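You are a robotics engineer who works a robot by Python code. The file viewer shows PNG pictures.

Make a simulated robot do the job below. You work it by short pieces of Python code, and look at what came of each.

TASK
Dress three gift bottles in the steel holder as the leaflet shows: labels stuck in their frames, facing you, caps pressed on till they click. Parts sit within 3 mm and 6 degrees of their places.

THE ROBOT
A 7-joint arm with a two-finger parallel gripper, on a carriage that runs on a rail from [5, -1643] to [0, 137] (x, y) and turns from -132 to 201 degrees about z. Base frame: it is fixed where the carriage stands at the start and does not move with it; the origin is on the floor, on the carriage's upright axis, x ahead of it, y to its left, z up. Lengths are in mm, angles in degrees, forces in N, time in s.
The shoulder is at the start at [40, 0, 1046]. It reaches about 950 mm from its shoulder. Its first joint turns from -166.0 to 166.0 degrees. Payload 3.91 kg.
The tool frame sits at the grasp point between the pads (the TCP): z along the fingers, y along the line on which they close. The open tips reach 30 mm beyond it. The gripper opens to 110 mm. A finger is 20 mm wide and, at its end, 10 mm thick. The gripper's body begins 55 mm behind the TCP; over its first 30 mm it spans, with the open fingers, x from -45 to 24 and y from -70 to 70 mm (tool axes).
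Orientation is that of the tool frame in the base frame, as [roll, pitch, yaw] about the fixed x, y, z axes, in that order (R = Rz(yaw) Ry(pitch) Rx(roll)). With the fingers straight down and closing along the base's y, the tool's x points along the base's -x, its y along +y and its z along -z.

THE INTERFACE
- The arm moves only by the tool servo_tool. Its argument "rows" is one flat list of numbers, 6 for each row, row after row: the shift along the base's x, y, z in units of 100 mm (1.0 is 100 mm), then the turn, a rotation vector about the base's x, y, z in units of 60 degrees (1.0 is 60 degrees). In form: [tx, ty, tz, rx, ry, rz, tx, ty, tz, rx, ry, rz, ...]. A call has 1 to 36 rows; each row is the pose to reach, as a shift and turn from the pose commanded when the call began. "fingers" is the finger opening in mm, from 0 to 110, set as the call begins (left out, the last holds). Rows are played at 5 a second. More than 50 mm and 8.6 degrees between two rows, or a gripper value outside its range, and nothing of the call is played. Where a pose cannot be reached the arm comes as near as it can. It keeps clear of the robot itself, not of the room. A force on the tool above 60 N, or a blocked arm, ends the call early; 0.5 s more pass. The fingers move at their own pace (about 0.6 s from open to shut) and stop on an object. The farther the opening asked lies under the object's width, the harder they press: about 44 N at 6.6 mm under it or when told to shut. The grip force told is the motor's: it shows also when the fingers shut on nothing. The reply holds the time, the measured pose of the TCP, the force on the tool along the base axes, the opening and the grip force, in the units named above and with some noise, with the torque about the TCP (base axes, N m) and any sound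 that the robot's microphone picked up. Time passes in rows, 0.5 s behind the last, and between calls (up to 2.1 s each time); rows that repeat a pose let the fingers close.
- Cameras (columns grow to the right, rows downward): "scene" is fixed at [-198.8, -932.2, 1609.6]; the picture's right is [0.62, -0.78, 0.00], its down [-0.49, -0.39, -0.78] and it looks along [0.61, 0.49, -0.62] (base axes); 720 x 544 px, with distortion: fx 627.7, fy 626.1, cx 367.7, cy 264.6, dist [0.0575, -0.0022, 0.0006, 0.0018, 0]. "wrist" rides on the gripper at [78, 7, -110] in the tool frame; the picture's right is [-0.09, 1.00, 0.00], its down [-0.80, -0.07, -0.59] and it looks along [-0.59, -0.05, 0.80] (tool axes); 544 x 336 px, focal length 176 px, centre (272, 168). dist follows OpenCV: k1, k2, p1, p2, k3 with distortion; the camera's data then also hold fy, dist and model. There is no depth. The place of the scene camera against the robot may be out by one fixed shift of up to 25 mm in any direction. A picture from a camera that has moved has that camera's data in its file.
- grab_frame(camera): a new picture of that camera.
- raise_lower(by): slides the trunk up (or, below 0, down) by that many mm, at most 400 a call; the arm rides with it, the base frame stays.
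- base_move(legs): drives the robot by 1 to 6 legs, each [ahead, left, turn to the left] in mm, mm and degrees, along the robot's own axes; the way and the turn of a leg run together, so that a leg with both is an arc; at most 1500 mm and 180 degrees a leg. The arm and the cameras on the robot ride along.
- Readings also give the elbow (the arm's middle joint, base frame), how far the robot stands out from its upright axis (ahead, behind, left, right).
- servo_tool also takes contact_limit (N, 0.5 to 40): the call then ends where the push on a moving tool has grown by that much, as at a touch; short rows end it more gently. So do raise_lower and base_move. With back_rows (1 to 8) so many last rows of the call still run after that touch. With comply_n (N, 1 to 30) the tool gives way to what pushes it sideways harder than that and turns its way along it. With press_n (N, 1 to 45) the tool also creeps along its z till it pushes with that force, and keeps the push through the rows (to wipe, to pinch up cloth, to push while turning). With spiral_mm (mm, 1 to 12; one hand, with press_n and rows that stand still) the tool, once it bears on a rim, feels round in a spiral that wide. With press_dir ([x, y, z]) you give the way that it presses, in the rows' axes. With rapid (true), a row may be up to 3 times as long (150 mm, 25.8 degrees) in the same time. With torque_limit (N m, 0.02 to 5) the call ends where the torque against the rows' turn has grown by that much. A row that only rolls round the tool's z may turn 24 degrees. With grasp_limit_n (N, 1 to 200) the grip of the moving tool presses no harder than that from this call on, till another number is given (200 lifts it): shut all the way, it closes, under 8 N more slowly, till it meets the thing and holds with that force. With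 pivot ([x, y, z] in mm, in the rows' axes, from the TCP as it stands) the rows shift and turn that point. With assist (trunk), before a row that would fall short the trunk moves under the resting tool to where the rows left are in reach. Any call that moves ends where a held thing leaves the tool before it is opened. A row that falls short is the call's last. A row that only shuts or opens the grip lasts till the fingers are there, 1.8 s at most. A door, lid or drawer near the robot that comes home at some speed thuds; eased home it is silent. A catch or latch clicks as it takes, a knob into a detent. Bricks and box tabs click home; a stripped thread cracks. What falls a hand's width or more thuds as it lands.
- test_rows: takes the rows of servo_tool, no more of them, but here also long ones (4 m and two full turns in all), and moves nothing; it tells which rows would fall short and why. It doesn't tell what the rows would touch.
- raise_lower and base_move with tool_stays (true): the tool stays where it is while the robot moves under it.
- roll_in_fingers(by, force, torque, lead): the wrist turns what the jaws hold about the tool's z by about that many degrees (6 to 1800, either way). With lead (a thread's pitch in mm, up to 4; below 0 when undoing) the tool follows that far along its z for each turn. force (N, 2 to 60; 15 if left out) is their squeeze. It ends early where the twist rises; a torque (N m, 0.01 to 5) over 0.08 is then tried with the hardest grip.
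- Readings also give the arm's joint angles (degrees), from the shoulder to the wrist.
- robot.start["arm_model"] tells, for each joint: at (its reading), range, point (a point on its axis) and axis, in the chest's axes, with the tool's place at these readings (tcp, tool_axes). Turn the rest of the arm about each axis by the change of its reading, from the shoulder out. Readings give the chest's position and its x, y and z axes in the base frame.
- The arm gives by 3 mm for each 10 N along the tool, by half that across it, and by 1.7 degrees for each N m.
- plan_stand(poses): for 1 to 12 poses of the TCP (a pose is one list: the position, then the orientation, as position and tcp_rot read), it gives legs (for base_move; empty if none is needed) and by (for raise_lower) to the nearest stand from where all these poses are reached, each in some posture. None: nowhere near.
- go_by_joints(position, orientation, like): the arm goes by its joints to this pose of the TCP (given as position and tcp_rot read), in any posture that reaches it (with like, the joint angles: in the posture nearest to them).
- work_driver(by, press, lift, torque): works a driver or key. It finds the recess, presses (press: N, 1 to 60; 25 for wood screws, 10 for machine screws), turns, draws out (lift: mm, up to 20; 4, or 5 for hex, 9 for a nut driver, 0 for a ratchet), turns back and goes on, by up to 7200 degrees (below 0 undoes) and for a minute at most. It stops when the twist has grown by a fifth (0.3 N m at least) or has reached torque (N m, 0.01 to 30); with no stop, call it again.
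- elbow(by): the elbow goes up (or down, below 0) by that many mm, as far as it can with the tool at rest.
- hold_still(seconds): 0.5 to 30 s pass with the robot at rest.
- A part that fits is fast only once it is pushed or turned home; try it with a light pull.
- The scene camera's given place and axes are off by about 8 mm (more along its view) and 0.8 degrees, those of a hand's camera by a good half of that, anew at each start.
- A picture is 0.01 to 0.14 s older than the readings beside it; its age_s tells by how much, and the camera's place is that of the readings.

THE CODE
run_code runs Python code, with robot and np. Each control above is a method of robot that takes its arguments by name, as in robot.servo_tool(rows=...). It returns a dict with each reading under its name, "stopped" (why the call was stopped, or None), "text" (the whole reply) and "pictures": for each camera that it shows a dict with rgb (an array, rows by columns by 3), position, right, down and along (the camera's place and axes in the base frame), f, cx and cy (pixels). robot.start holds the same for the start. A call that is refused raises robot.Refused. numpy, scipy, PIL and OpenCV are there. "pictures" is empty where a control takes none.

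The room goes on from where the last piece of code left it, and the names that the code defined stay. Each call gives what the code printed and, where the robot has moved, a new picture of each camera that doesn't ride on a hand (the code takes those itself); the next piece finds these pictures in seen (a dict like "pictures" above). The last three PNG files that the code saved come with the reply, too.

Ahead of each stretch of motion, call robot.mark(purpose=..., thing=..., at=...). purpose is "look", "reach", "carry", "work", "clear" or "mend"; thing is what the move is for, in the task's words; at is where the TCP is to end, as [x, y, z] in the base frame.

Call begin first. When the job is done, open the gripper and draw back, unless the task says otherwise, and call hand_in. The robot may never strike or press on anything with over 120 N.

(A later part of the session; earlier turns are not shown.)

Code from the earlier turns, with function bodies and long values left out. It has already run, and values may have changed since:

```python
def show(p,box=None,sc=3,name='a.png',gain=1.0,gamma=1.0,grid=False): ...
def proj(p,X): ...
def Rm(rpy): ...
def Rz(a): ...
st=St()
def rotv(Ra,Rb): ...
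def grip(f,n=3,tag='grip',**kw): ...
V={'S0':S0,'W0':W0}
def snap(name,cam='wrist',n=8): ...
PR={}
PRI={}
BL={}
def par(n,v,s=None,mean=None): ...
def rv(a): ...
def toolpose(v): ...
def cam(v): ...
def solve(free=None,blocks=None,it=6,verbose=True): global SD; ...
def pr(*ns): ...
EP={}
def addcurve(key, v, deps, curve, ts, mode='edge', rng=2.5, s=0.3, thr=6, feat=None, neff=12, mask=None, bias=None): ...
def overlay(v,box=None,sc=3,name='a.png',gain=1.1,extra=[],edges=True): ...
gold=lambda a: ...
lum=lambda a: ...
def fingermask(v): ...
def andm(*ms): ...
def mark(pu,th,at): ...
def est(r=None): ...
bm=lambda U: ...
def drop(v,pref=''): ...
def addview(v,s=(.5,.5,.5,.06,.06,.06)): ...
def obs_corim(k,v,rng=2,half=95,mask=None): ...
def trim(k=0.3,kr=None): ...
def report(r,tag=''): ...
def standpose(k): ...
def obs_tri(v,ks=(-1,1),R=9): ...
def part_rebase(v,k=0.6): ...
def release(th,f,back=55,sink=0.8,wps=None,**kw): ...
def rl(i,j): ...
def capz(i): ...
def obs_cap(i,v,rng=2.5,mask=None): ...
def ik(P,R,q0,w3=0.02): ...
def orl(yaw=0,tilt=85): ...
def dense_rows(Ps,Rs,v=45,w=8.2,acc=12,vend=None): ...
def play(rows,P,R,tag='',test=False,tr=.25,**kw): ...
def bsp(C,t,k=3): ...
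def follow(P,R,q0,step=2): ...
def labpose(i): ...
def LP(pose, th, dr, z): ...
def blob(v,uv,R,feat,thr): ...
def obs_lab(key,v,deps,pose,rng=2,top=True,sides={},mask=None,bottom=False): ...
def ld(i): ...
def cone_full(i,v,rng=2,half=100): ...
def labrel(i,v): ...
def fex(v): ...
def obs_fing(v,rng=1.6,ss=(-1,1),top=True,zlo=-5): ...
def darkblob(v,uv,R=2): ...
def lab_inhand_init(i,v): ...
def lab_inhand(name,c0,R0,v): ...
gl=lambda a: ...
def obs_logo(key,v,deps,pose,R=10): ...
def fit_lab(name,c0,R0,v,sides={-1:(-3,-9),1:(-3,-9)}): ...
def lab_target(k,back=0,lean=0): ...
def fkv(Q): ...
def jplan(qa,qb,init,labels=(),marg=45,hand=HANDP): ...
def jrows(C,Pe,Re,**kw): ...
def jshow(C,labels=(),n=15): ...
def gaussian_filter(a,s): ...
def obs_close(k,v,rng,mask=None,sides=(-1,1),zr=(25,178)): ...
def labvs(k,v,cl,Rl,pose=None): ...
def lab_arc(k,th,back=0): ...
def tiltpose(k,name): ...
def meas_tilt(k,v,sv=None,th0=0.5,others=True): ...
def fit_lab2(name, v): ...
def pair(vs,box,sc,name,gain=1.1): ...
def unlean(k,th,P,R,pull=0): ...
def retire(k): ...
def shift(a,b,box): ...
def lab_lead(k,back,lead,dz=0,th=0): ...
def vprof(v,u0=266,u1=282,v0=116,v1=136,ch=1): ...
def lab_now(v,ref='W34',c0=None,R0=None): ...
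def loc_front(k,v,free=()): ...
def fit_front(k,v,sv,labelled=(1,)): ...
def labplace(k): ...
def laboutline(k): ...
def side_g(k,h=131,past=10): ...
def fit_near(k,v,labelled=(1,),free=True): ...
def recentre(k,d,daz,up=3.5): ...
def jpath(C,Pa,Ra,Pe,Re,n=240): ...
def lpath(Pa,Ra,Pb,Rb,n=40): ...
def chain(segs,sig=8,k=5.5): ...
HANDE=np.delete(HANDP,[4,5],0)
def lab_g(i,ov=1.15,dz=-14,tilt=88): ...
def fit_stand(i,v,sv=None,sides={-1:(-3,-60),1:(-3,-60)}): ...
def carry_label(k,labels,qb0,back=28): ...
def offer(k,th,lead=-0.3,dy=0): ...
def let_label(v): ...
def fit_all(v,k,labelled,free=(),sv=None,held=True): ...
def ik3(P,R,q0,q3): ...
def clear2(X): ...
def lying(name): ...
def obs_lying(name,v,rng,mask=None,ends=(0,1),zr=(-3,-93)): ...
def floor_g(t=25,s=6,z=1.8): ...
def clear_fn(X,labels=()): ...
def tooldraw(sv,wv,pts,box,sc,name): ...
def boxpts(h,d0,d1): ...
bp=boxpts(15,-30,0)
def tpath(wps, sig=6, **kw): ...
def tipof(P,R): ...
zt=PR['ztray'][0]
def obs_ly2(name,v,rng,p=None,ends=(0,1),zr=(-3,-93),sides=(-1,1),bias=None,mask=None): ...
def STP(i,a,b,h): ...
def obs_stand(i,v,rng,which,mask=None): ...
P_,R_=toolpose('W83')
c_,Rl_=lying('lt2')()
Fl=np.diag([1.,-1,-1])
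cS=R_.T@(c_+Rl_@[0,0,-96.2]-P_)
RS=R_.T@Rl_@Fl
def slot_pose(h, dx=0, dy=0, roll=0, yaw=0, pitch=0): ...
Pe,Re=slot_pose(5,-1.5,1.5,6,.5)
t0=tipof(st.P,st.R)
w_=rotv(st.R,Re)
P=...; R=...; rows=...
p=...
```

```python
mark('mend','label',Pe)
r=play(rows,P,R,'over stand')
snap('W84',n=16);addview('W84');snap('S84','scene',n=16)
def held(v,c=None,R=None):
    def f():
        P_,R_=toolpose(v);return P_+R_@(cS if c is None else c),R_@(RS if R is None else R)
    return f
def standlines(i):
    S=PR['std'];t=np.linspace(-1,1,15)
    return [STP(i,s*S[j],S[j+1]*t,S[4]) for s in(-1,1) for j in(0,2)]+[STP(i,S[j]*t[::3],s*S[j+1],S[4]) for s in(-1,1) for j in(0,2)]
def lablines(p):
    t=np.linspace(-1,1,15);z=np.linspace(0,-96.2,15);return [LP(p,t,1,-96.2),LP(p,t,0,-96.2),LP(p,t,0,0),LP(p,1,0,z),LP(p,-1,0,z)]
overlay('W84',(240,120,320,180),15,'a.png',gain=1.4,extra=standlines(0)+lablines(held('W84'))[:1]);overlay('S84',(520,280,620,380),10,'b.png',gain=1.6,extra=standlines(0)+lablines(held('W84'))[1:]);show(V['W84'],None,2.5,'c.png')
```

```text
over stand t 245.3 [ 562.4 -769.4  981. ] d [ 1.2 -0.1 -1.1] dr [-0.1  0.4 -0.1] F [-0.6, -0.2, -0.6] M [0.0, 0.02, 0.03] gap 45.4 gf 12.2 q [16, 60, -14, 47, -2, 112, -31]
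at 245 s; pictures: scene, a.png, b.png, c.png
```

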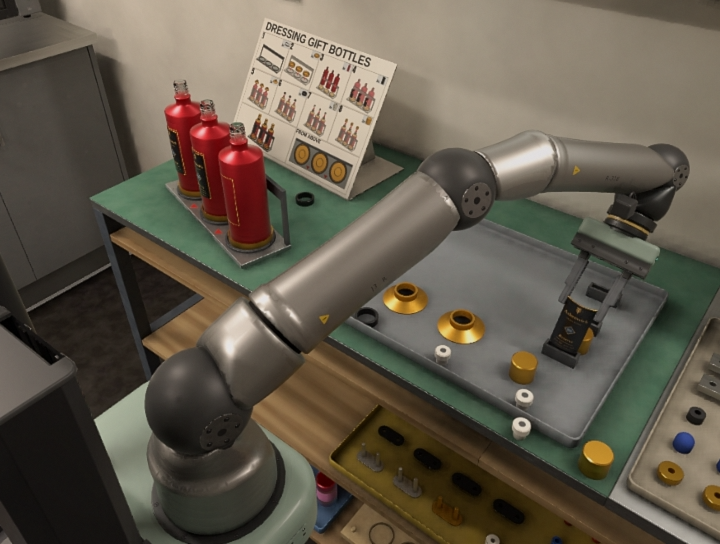

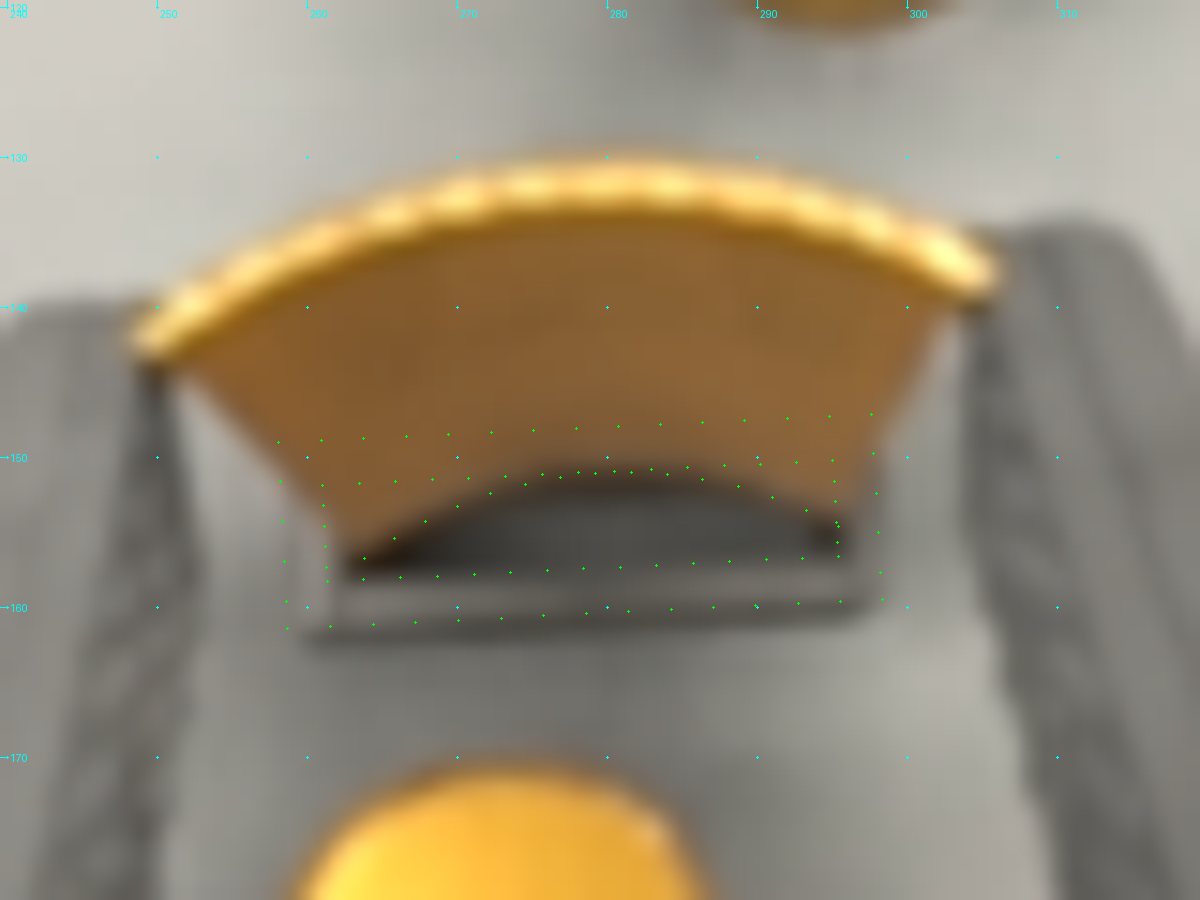

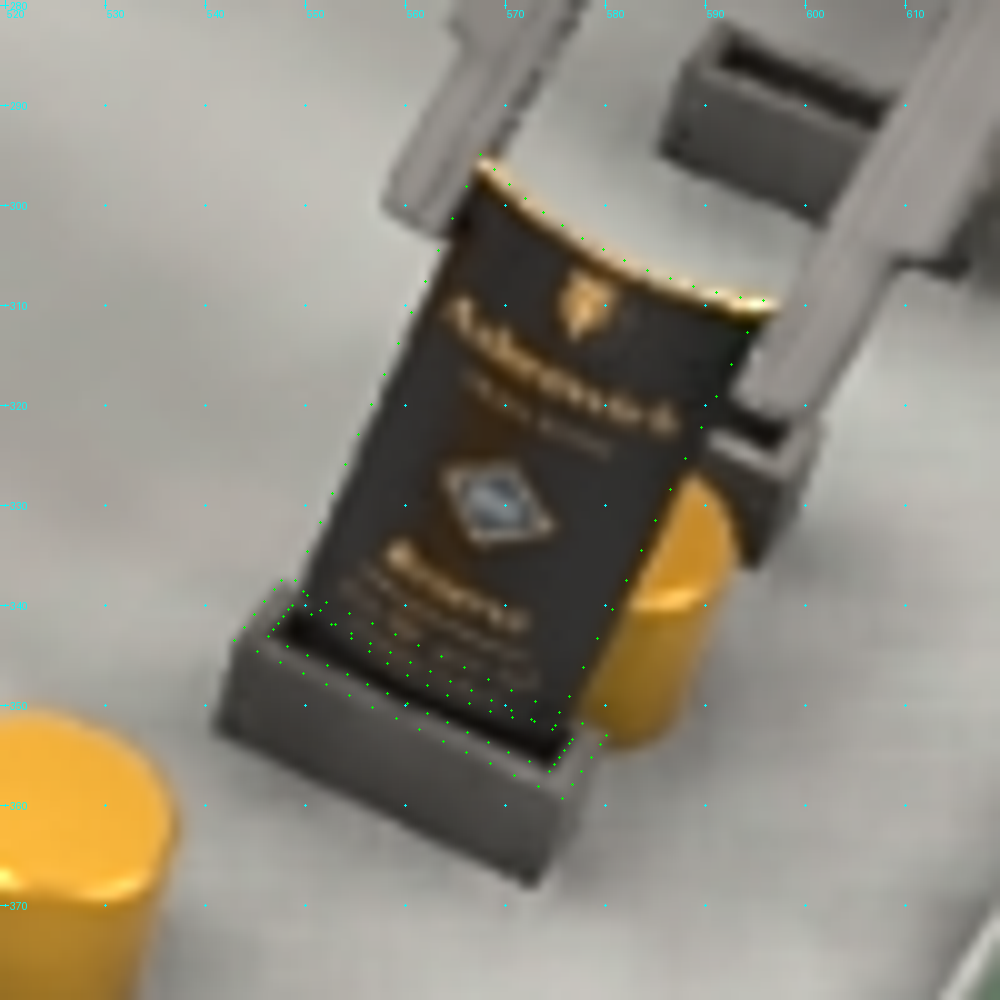

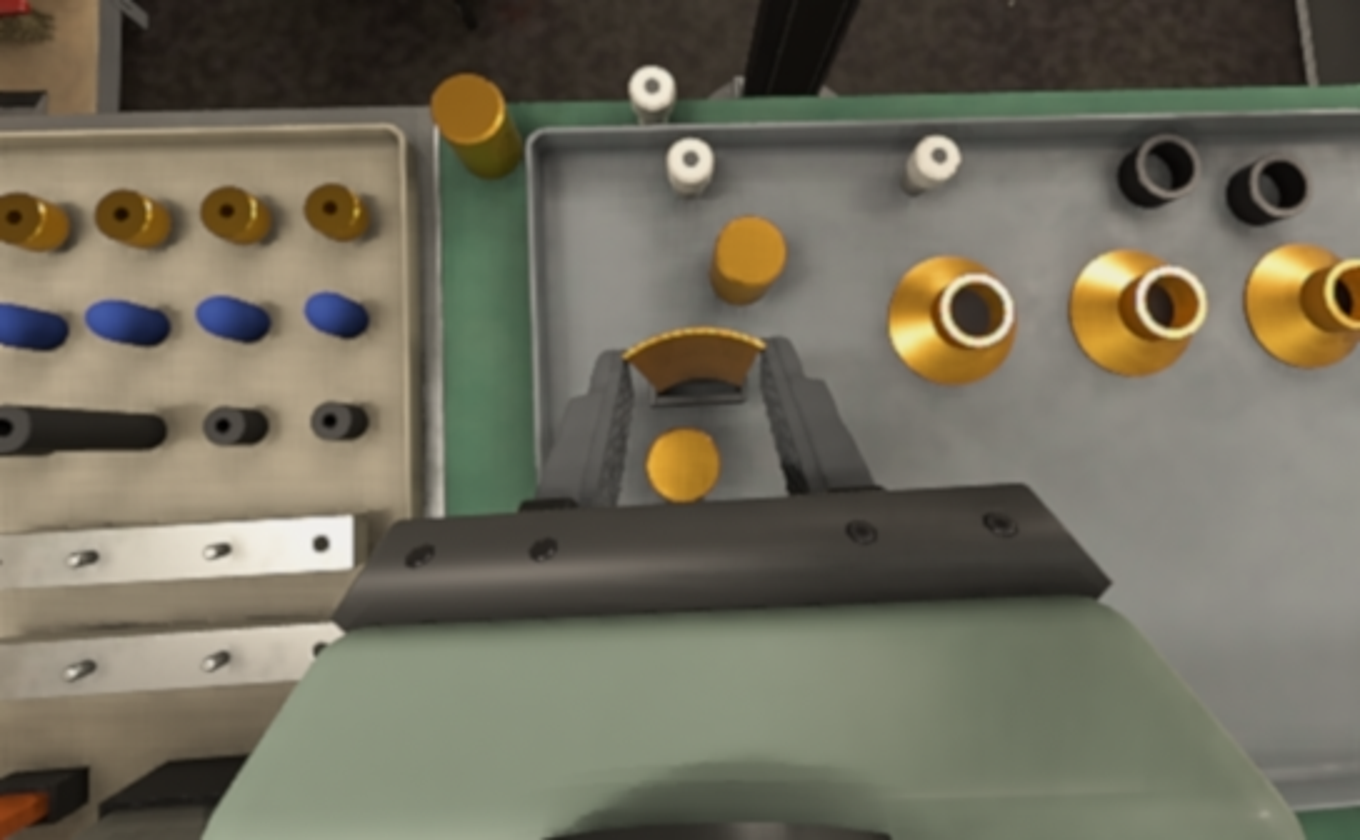

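```python
def fit_slot(v):
    for rng in(1.2,.9):
        obs_stand(0,v,rng,['ib','il','ir'],mask=lambda U:U[:,1]>154.2)
        solve(free=['v_'+v],verbose=False)
    print((PR['v_'+v]-PRI['v_'+v][0]).round(2))
def vs_slot(v):
    p=held(v);x,y,t=PR['st0'];o=STP(0,0,0,PR['std'][4])[0]
    for nm,X in(('-y corner',LP(p,1,0,-96.2)),('+y corner',LP(p,-1,0,-96.2)),('apex',LP(p,0,0,-96.2))): print(nm,(Rz(t).T@(X[0]-o)).round(2),end='  ')
    print('tilt',rotv(Rz(t+180),p()[1]).round(2))
fit_slot('W84');vs_slot('W84');print(toolpose('W84')[0].round(1),st.P.round(1))
overlay('W84',(250,140,310,170),20,'a.png',gain=1.8,extra=lablines(held('W84'))[:1])
a=lum(V['W84']['rgb']);print(a[155:157,256:266].round(0),a[153:156,292:302].round(0),a[152:166,279].round(0),sep='\n')
```

```text
[-0.51 -0.73 -0.21 -0.02  0.01  0.01]
-y corner [  0.83 -21.74   3.9 ]  +y corner [ 0.51 22.34  8.42]  apex [-5.83  0.25  6.21]  tilt [5.85 0.46 0.43]
[ 561.9 -770.2  980.8] [ 561.5 -769.4  981.8]
[[101. 100.  96.  90.  92.  87.  69.  61.  59.  51.]
 [ 97.  96.  92.  86.  92.  89.  66.  51.  44.  32.]]
[[53. 56. 60. 64. 66. 67. 72. 86. 94. 95.]
 [45. 46. 44. 48. 57. 67. 73. 84. 92. 94.]
 [45. 42. 34. 34. 50. 68. 75. 84. 91. 93.]]
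[33. 37. 46. 48. 47. 47. 50. 54. 50. 45. 55. 66. 68. 70.]
at 245 s; pictures: a.png
```

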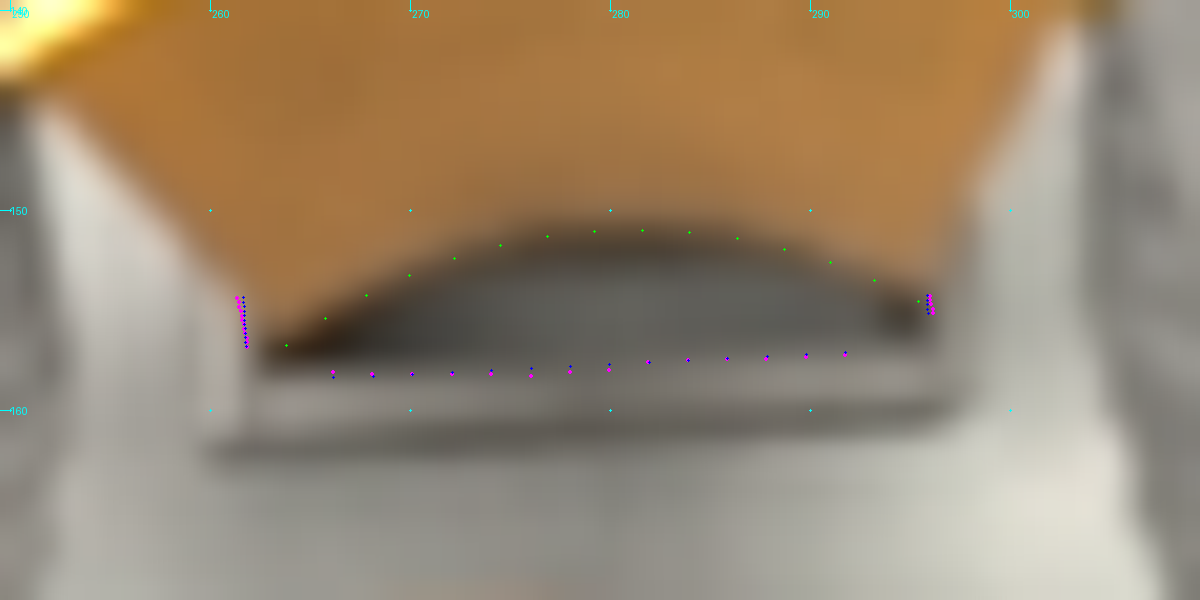

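```python
part_rebase('W84',.6)
W=[slot_pose(1,-1.2,.9,6,.5),slot_pose(-1.3,-.9,.7,6,.5),slot_pose(-1.8,.7,-.8,6,.5),slot_pose(-2.8,.8,-1.0,5.6,.5),slot_pose(-4.2,.7,-1.0,4.8,.4),slot_pose(-6.5,.5,-.7,3.4,.2),slot_pose(-10,.2,-.2,1.5,0),slot_pose(-15,0,0,.3,0),slot_pose(-19.5,0,0,0,0)]
rows=np.array([np.r_[(p-st.P)/100,rotv(st.R,r)/60] for p,r in W]);mark('mend','label',W[-1][0])
r=robot.servo_tool(rows=rows.ravel().tolist(),contact_limit=4)
if r['stopped']: st.P,st.R=est(r),Rm(r['tcp_rot'])
else: st.P,st.R=W[-1]
report(r,'insert')
snap('W85',n=12);addview('W85');snap('S85','scene',n=12);vs_slot('W85')
overlay('W85',(240,120,320,180),15,'a.png',gain=1.4,extra=standlines(0)+lablines(held('W85'))[:1]);overlay('S85',(520,280,620,380),10,'b.png',gain=1.6,extra=standlines(0)+lablines(held('W85'))[1:])
```

```text
insert t 246.5 [ 562.1 -770.9  977.8] d [0. 0. 0.] dr [0. 0. 0.] F [-0.3, 0.7, -0.1] M [0.07, 0.02, 0.01] gap 45.4 gf 11.9 q [17, 60, -14, 47, -2, 111, -31] STOP:stopped in row 4: the force on the tool changed by as much as was asked; the commanded pose now lies 
-y corner [  2.09 -21.73   0.65]  +y corner [ 1.67 22.32  5.52]  apex [-4.62  0.24  3.06]  tilt [ 6.31 -0.11  0.54]
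at 247 s; pictures: scene, a.png, b.png
```

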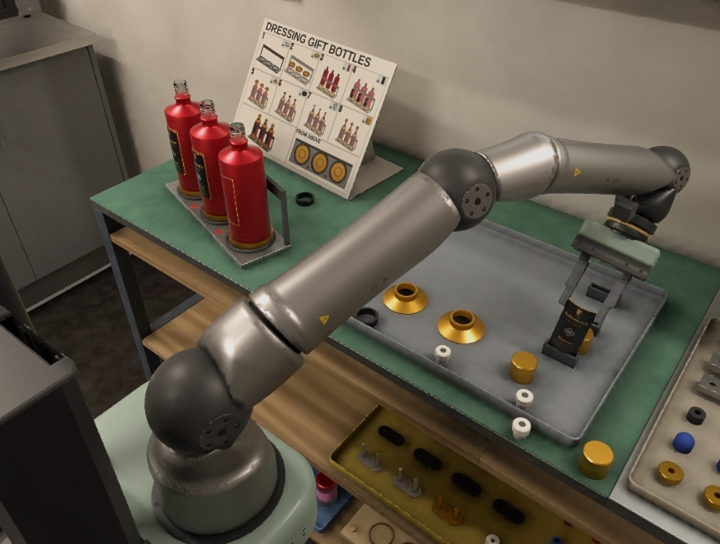

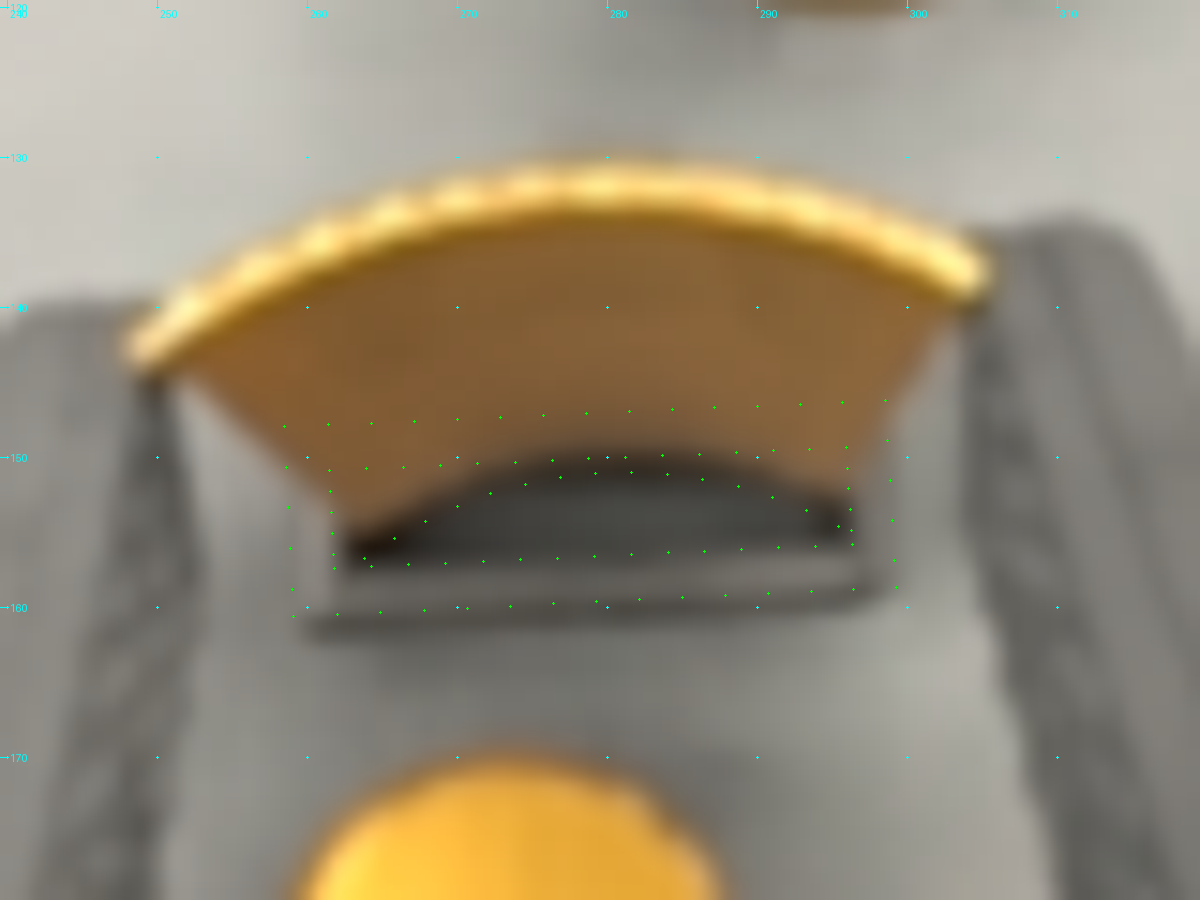

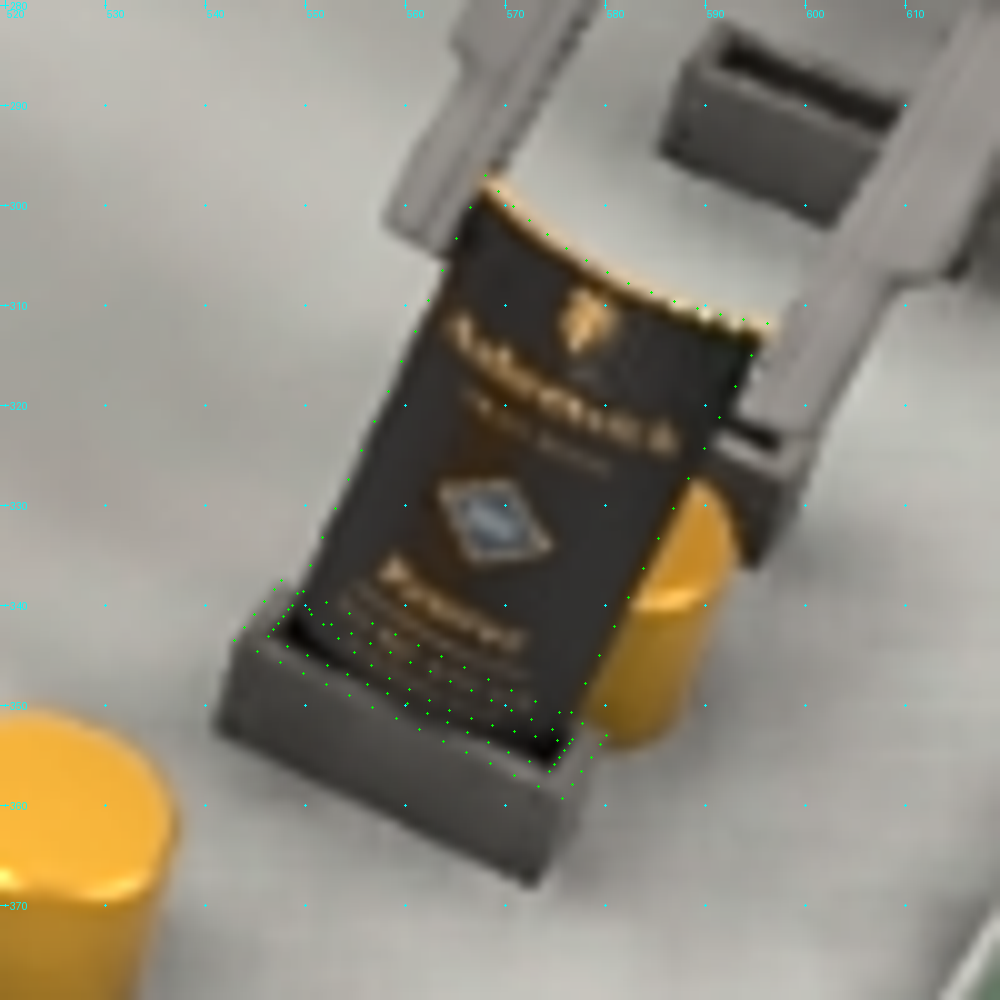

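```python
print(st.last['stopped'])
def relheld(name,c0,R0,v):
    def rel():
        d=PR[name];Rr=R0@rv(d[3:]);g=c0+R0@[0,0,-20]+R0@d[:3];return g-Rr@[0,0,-20],Rr
    def world():
        P,R=toolpose(v);c,Rr=rel();return P+R@c,R@Rr
    return rel,world
def edges_held(name,v,c0,R0):
    par(name,np.zeros(6),[.5,.4,.3,.5,2,1]);rel,world=relheld(name,c0,R0,v)
    for rng in(2,1.2):
        addcurve(name+'top',v,[name],lambda t:LP(world,t,.5,0),np.linspace(-.88,.88,24),'bright',rng,feat=lambda a:a[...,0],thr=3,neff=8)
        addcurve(name+'bot',v,[name],lambda t:LP(world,t,1,-96.2),np.linspace(-.8,.8,24),'edge',rng,feat=lambda a:a[...,0],thr=3,neff=8)
        for s in(-1,1): addcurve(name+'s%d'%s,v,[name],lambda t,s=s:LP(world,s,1,-25-45*t),np.linspace(0,1,14),'edge',rng,feat=lambda a:a[...,2],thr=3,neff=5)
        solve(free=[name],verbose=False)
    print(name,PR[name].round(2));return rel()
a84=edges_held('h84','W84',cS,RS);a85=edges_held('h85','W85',cS,RS)
cS,RS=a84;vs_slot('W84')
cS,RS=a85;fit_slot('W85');vs_slot('W85');print(toolpose('W85')[0].round(1),st.P.round(1))
overlay('W85',(245,125,315,170),18,'a.png',gain=1.8)
```

```text
stopped in row 4: the force on the tool changed by as much as was asked; the commanded pose now lies on the row's line, as far along as the tool got
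h84 [ 0.38 -0.04  0.19  0.04  0.02  0.45]
h85 [ 0.58 -0.13  0.16 -0.15 -1.09  0.28]
-y corner [  0.65 -21.78   4.11]  +y corner [-2.000e-02  2.231e+01  8.600e+00]  apex [-6.19  0.16  6.39]  tilt [5.81 0.42 0.88]
[-0.53 -0.28  0.06 -0.01  0.01  0.  ]
-y corner [ -0.38 -21.73   0.85]  +y corner [-1.01 22.31  5.83]  apex [-7.2   0.18  3.45]  tilt [6.44 0.98 0.88]
[ 561.6 -771.2  977.9] [ 562.1 -770.9  977.8]
at 247 s; pictures: a.png
```

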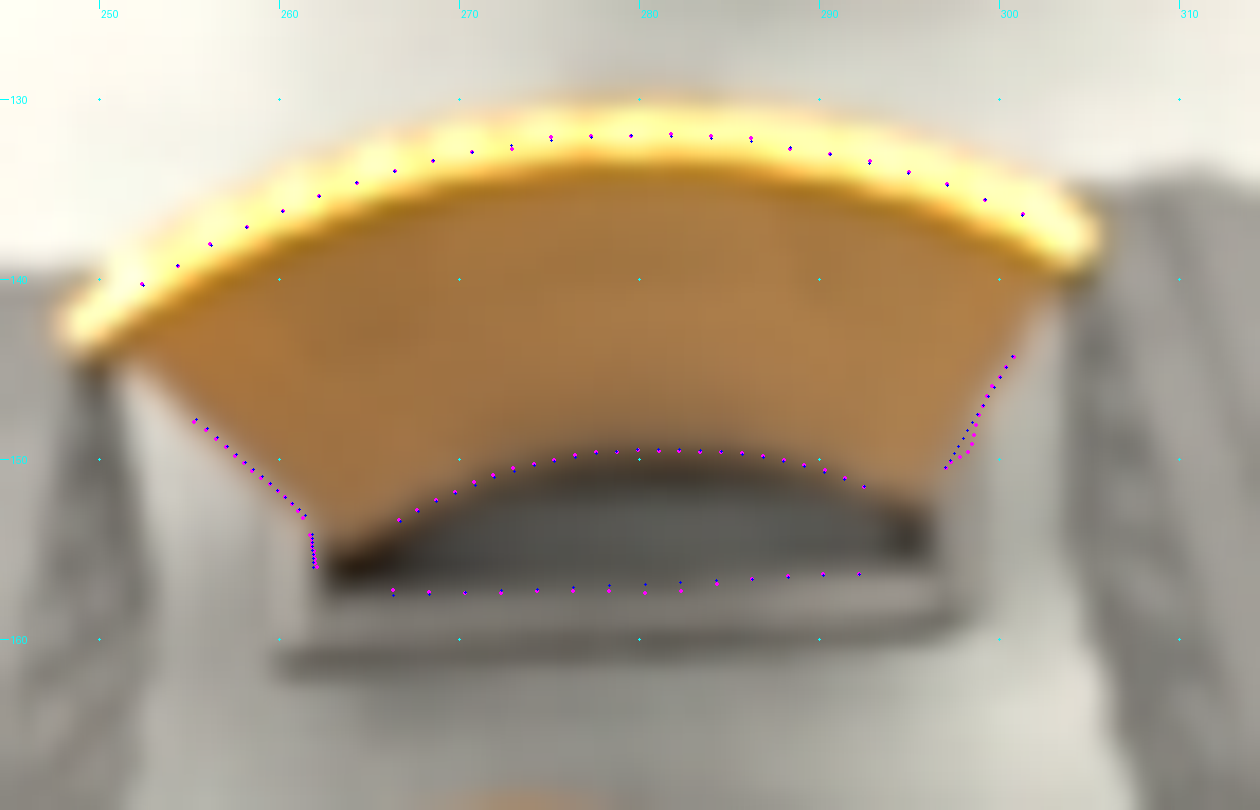

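```python
part_rebase('W85',.8)
W=[slot_pose(1.6,-.8,1.2,8,.5),slot_pose(1.2,-.7,1.6,9.5,.5),slot_pose(-.3,-.7,1.6,9.5,.5),slot_pose(-1.4,-.7,1.5,9.5,.5)]
rows=np.array([np.r_[(p-st.P)/100,rotv(st.R,r)/60] for p,r in W]);print(robot.test_rows(rows=rows.ravel().tolist())['text'])
r=robot.servo_tool(rows=rows.ravel().tolist(),contact_limit=3)
if r['stopped']: st.P,st.R=est(r),Rm(r['tcp_rot'])
else: st.P,st.R=W[-1]
report(r,'dip')
snap('W86',n=12);addview('W86');snap('S86','scene',n=12)
cS,RS=edges_held('h86','W86',cS,RS);fit_slot('W86');vs_slot('W86');print(toolpose('W86')[0].round(1),st.P.round(1))
overlay('W86',(245,125,315,170),18,'a.png',gain=1.8);overlay('S86',(530,320,590,375),16,'b.png',gain=2,extra=lablines(held('W86'))[1:])
```

```text
every row is in reach
dip t 248.0 [ 563.4 -774.4  977.7] d [0. 0. 0.] dr [0. 0. 0.] F [0.4, 0.4, 0.3] M [0.0, -0.01, -0.01] gap 45.4 gf 11.4 q [18, 61, -13, 45, 0, 112, -32] STOP:stopped in row 4: the force on the tool changed by as much as was asked; the commanded pose now lies 
h86 [ 0.12  0.09  0.12  0.04 -0.71  0.15]
[-0.47 -0.    0.05  0.    0.01  0.  ]
-y corner [  1.52 -20.29   0.08]  +y corner [ 0.98 23.47  7.03]  apex [-5.25  1.5   3.63]  tilt [9.01 0.72 0.75]
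[ 562.9 -774.4  977.8] [ 563.4 -774.4  977.7]
at 248 s; pictures: scene, a.png, b.png
```

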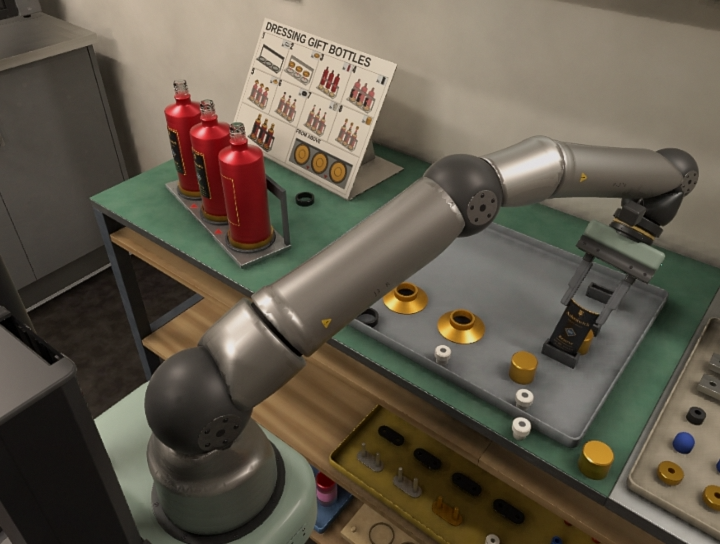

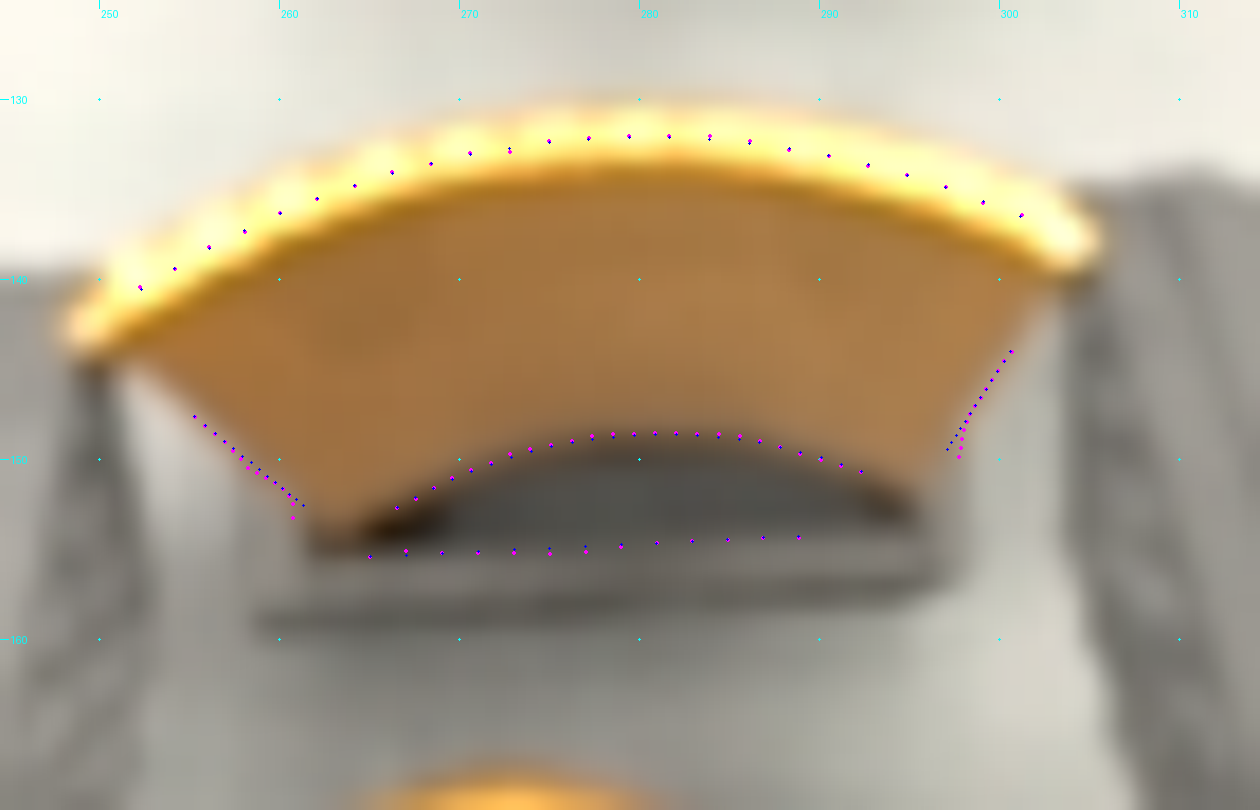

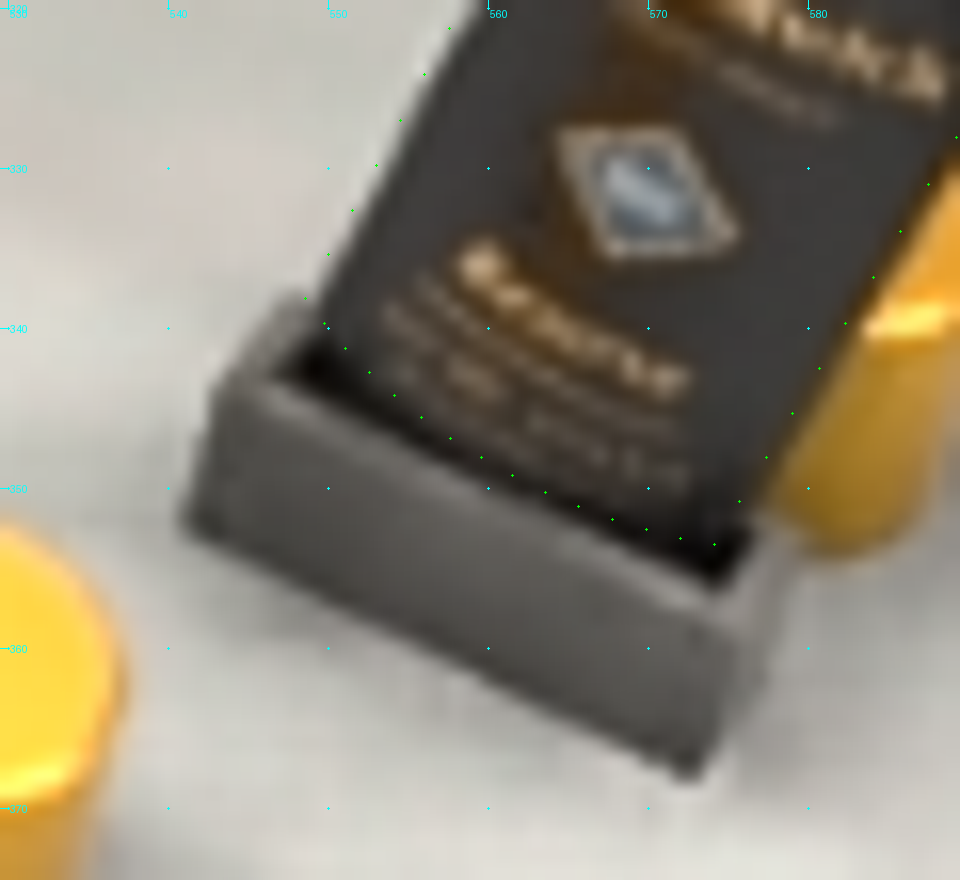

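```python
def joint_held(name,v,sv,c0,R0):
    par(name,np.zeros(6),[.5,.4,1.5,.5,1,1]);rel,world=relheld(name,c0,R0,v);D=[name,'v_'+v]
    for rng in(1.8,1.2):
        addcurve(name+'top',v,[name],lambda t:LP(world,t,.5,0),np.linspace(-.88,.88,24),'bright',rng,feat=lambda a:a[...,0],thr=3,neff=8)
        addcurve(name+'bot',v,[name],lambda t:LP(world,t,1,-96.2),np.linspace(-.8,.8,24),'edge',rng,feat=lambda a:a[...,0],thr=3,neff=8)
        for s in(-1,1): addcurve(name+'s%d'%s,v,[name],lambda t,s=s:LP(world,s,1,-25-35*t),np.linspace(0,1,14),'edge',rng,feat=lambda a:a[...,2],thr=3,neff=5)
        addcurve(name+'top',sv,D,lambda t:LP(world,t,.5,0),np.linspace(-.85,.85,24),'bright',rng,feat=lambda a:a[...,0]-.8*a[...,2],thr=3,neff=8,s=.2)
        addcurve(name+'sl',sv,D,lambda t:LP(world,-1,0,-25-55*t),np.linspace(0,1,14),'edge',rng,feat=lambda a:a[...,2],thr=3,neff=4)
        obs_logo(name,sv,D,world,R=8)
        solve(free=D,verbose=False)
    print(name,PR[name].round(2),SD[name].round(2),(PR['v_'+v]-PRI['v_'+v][0]).round(2));return rel()
keep=cS.copy(),RS.copy()
for v,c0 in(('84',a84),('85',a85),('86',keep)):
    drop('W'+v,'h'+v);cS,RS=joint_held('j'+v,'W'+v,'S'+v,*c0);vs_slot('W'+v)
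overlay('S86',(535,285,610,370),12,'b.png',gain=1.8,extra=standlines(0))
for tag,P,R,r in st.log[-3:]: print(tag,r['position'],r['force'],r['moment'])
```

```text
j84 [ 0.07  0.02 -0.26  0.09 -0.   -0.01] [0.1  0.12 0.39 0.21 0.1  0.31] [-0.6  -0.84 -0.65 -0.    0.01  0.01]
-y corner [  0.5  -21.99   3.43]  +y corner [-0.16 22.1   7.85]  apex [-6.33 -0.04  5.68]  tilt [5.73 0.42 0.87]
j85 [ 0.05  0.07 -0.15 -0.02  0.    0.  ] [0.1  0.12 0.4  0.22 0.1  0.3 ] [-0.61 -0.45 -0.41  0.    0.01  0.  ]
-y corner [ -0.49 -21.9    0.22]  +y corner [-1.13 22.13  5.22]  apex [-7.32  0.    2.82]  tilt [6.47 0.97 0.89]
j86 [ 0.1   0.06 -0.53  0.06  0.02  0.01] [0.1  0.13 0.41 0.22 0.1  0.3 ] [-0.59 -0.69 -0.54 -0.01  0.01  0.01]
-y corner [  1.33 -21.06  -1.03]  +y corner [ 0.78 22.71  5.87]  apex [-5.45  0.73  2.49]  tilt [8.94 0.7  0.77]
over stand [562.4, -771.2, 980.0] [-0.6, -0.2, -0.6] [0.0, 0.02, 0.03]
insert [561.5, -772.0, 977.9] [-0.3, 0.7, -0.1] [0.07, 0.02, 0.01]
dip [562.7, -775.2, 977.5] [0.4, 0.4, 0.3] [0.0, -0.01, -0.01]
at 248 s; pictures: b.png
```

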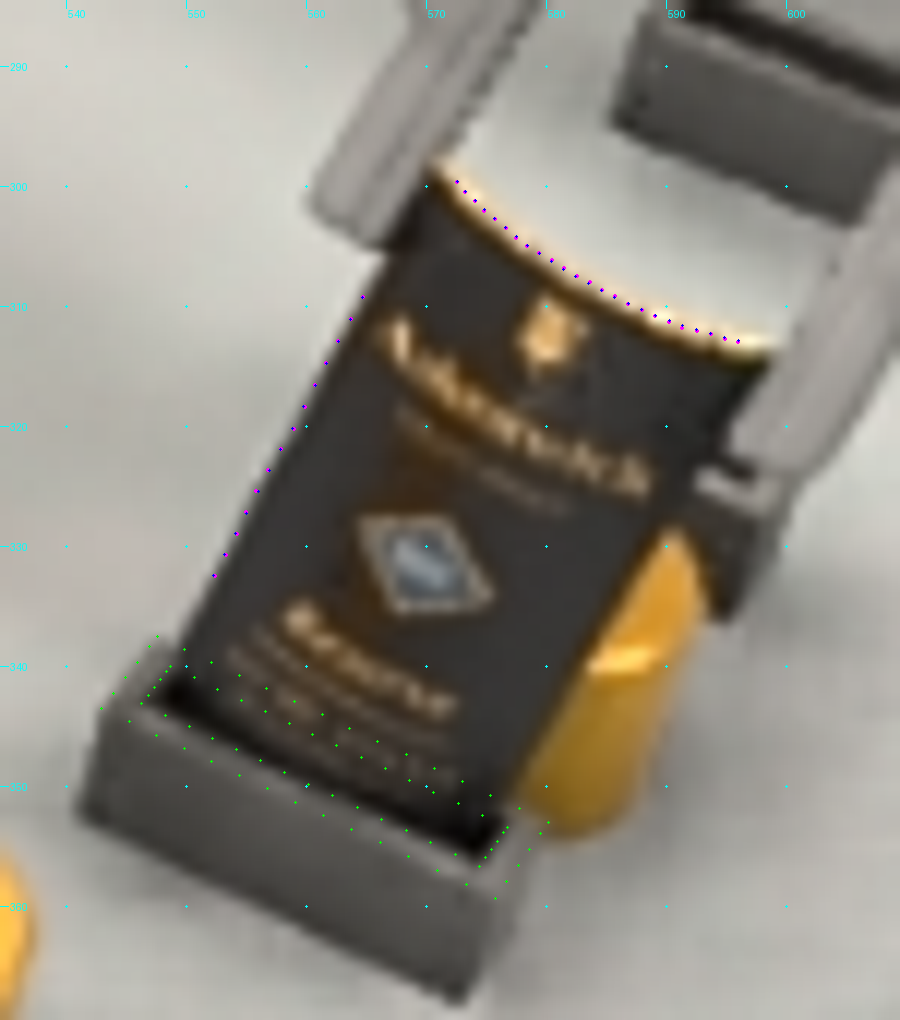

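```python
part_rebase('W86',.9)
W=[slot_pose(-1.0,-.1,1.0,9,.5,.5),slot_pose(-1.2,.6,.8,9,.4,.3),slot_pose(-2.2,.9,.5,9,.4,.2),slot_pose(-3.6,.9,.2,8.6,.4,.1),slot_pose(-5.2,.9,0,7.6,.4),slot_pose(-7.2,.7,-.1,5.6,.3),slot_pose(-9.5,.5,0,3.4,.1),slot_pose(-12.5,.2,0,1.4,0),slot_pose(-16,.1,0,.3,0),slot_pose(-19.5,0,0,0,0)]
rows=np.array([np.r_[(p-st.P)/100,rotv(st.R,r)/60] for p,r in W])
r=robot.servo_tool(rows=rows.ravel().tolist(),contact_limit=4)
if r['stopped']: st.P,st.R=est(r),Rm(r['tcp_rot'])
else: st.P,st.R=W[-1]
report(r,'insert')
snap('W87',n=12);addview('W87');snap('S87','scene',n=12);vs_slot('W87')
overlay('W87',(245,125,315,170),18,'a.png',gain=1.8);overlay('S87',(530,290,610,375),12,'b.png',gain=2,extra=lablines(held('W87'))[1:])
```

```text
insert t 251.0 [ 564.  -760.7  956.6] d [ 1.2  0.  -0.1] dr [ 0.3 -0.1 -0.1] F [-0.8, 1.9, -0.7] M [0.22, -0.01, -0.06] gap 45.4 gf 12.0 q [14, 59, -16, 53, -3, 104, -26]  
-y corner [  3.68 -21.67 -19.75]  +y corner [  3.73  22.65 -19.56]  apex [ -2.8    0.5  -19.66]  tilt [ 0.25 -0.07 -0.06]
at 251 s; pictures: scene, a.png, b.png
```

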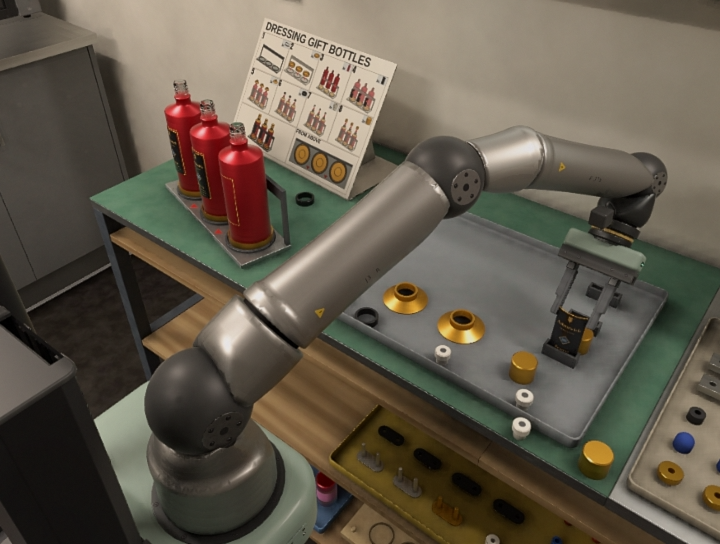

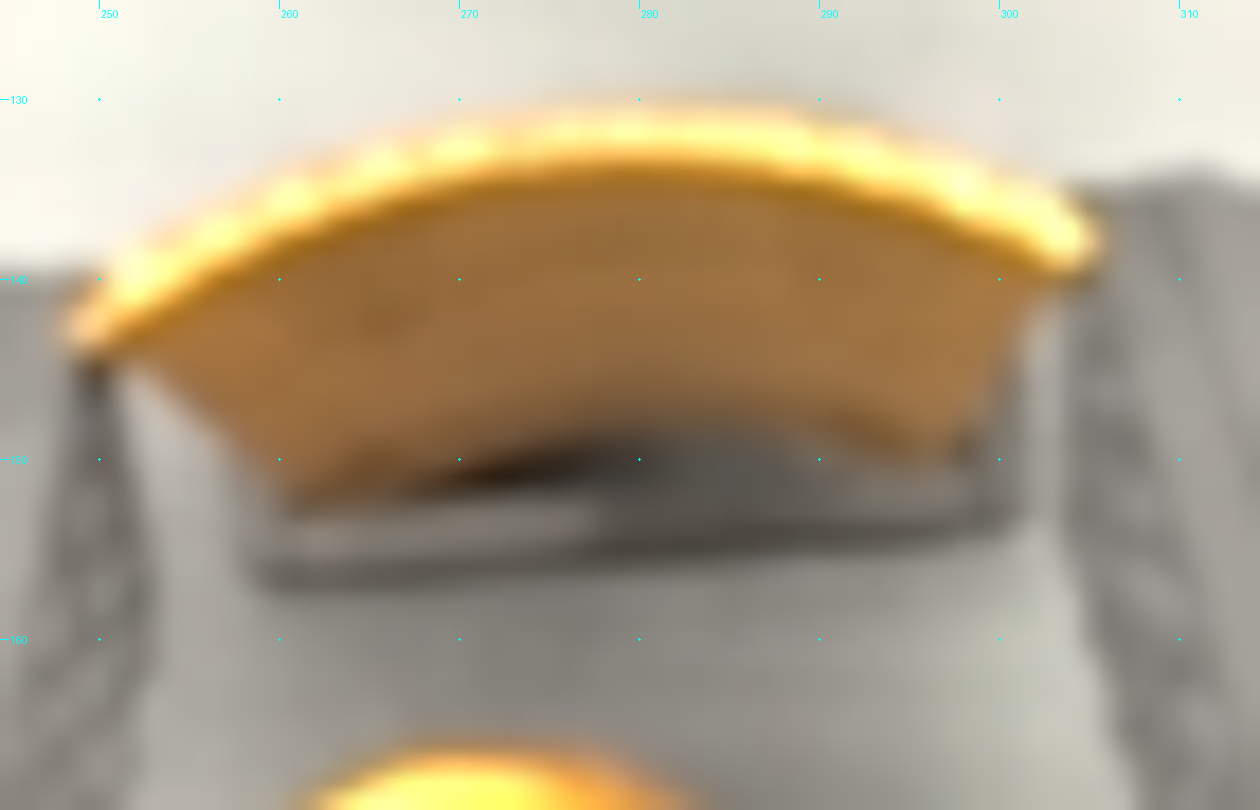

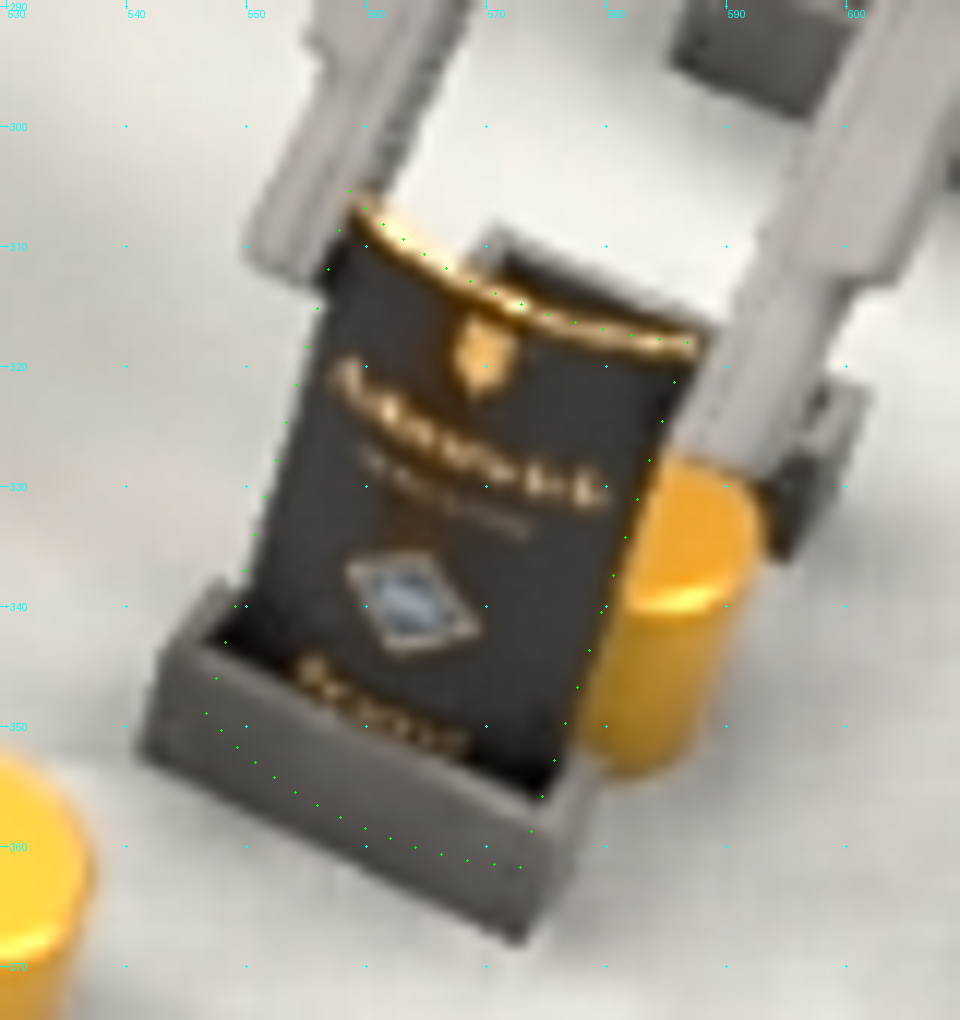

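```python
for key in [k for k in BL if 'la0' in BL[k][0]]: BL.pop(key);EP.pop(key,None)
par('la0',[541.4,-760.8,180.3,0,0],[1.5,.8,1,1.5,.8])
part_rebase('W87',.3)
qn=np.array(st.last['joint angles'])
Pu=st.P+[14,0,42];qa,e=ik(Pu,st.R,qn)
Pg,Rg=lab_g(0,1.0,-12,89.5);Ppre=Pg-32*Rg[:,2]+[0,0,22]
for q0 in([45,45,0,125,130,65,15],[45,45,0,125,-50,-65,-165],[45,45,0,125,-50,-65,170]):
    q,e=ik(Ppre,Rg,q0);print(q.round(0),round(e,2),ik(Pg,Rg,q)[0].round(0))
qb=ik3(Ppre,Rg,[45,45,0,125,130,65,15],-5);print(qa.round(0),qb.round(0))
C=jplan(qa,qb,[qa+(qb-qa)*t+np.array([0,-25,0,10,0,0,0])*np.sin(np.pi*t) for t in(.2,.4,.6,.8)],labels=(0,),hand=HANDE,marg=35);jshow(C,(0,),13)
Ps,Rs=chain([lpath(st.P,st.R,Pu,st.R),jpath(C,Pu,st.R,Ppre,Rg)],sig=8)
rows,P,R=dense_rows(Ps,Rs);print(clear_fn(P[:,None]+np.einsum('nij,kj->nki',R,HANDE),(0,)).min(1).round(0))
rows=np.vstack([np.zeros((2,6)),rows]);t=play(rows,P,R,'test',test=True)
```

```text
[ 48.  39.   2. 136. 133.  85.   3.] 0.0 [ 46.  43.   3. 131. 136.  84.   2.]
[  37.   39.  -10.  136.  -45.  -90. -172.] 0.01 [  35.   44.   -9.  131.  -41.  -89. -172.]
[ 72.  43.  27. 136. -51. -73. 172.] 0.02 [ 68.  48.  28. 131. -48. -72. 170.]
[ 14.  60. -16.  45.  -3. 111. -27.] [ 42.  39.  -5. 136. 134.  88.   6.]
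[ 14.  60. -16.  45.  -3. 111. -27.] tip [ 559. -761.  975.] z [-0.62 -0.01 -0.79] clear 23.0
[ 19.  53. -12.  52.   5. 105. -18.] tip [ 555. -760.  990.] z [-0.46  0.16 -0.87] clear 38.0
[ 24.  48.  -9.  59.  14. 101. -10.] tip [ 548. -758.  997.] z [-0.31  0.35 -0.88] clear 40.0
[30. 45. -7. 65. 24. 98. -5.] tip [ 541. -756. 1000.] z [-0.17  0.52 -0.84] clear 38.0
[35. 44. -6. 71. 35. 95. -0.] tip [ 535. -754. 1001.] z [-0.01  0.67 -0.74] clear 35.0
[39. 42. -5. 79. 45. 93.  2.] tip [ 530. -754. 1002.] z [ 0.16  0.76 -0.62] clear 26.0
[43. 41. -5. 87. 56. 91.  4.] tip [ 526. -754. 1002.] z [ 0.34  0.8  -0.49] clear 19.0
[45. 40. -6. 95. 67. 89.  5.] tip [ 522. -754. 1001.] z [ 0.51  0.78 -0.36] clear 12.0
[ 47.  39.  -6. 105.  78.  88.   5.] tip [ 518. -755. 1000.] z [ 0.67  0.71 -0.23] clear 7.0
[ 48.  38.  -7. 114.  90.  87.   4.] tip [ 513. -755.  998.] z [ 0.81  0.58 -0.11] clear 7.0
[ 47.  37.  -7. 122. 103.  88.   4.] tip [ 509. -756.  993.] z [ 0.91  0.41 -0.03] clear 10.0
[ 45.  38.  -6. 130. 118.  88.   4.] tip [ 508. -759.  982.] z [0.98 0.21 0.01] clear 5.0
[ 42.  39.  -5. 136. 134.  88.   6.] tip [ 510. -761.  962.] z [ 1.    0.01 -0.01] clear -13.0
[-12.   6.  23.  28.  33.  38.  40.  40.  39.  38.  36.  35.  35.  35.
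  35.  36.  37.  38.  40.  41.  43.  44.  43.  39.  33.  25.  17.  12.
  10.]
test 31 rows every row is in reach
at 251 s; pictures: scene
```

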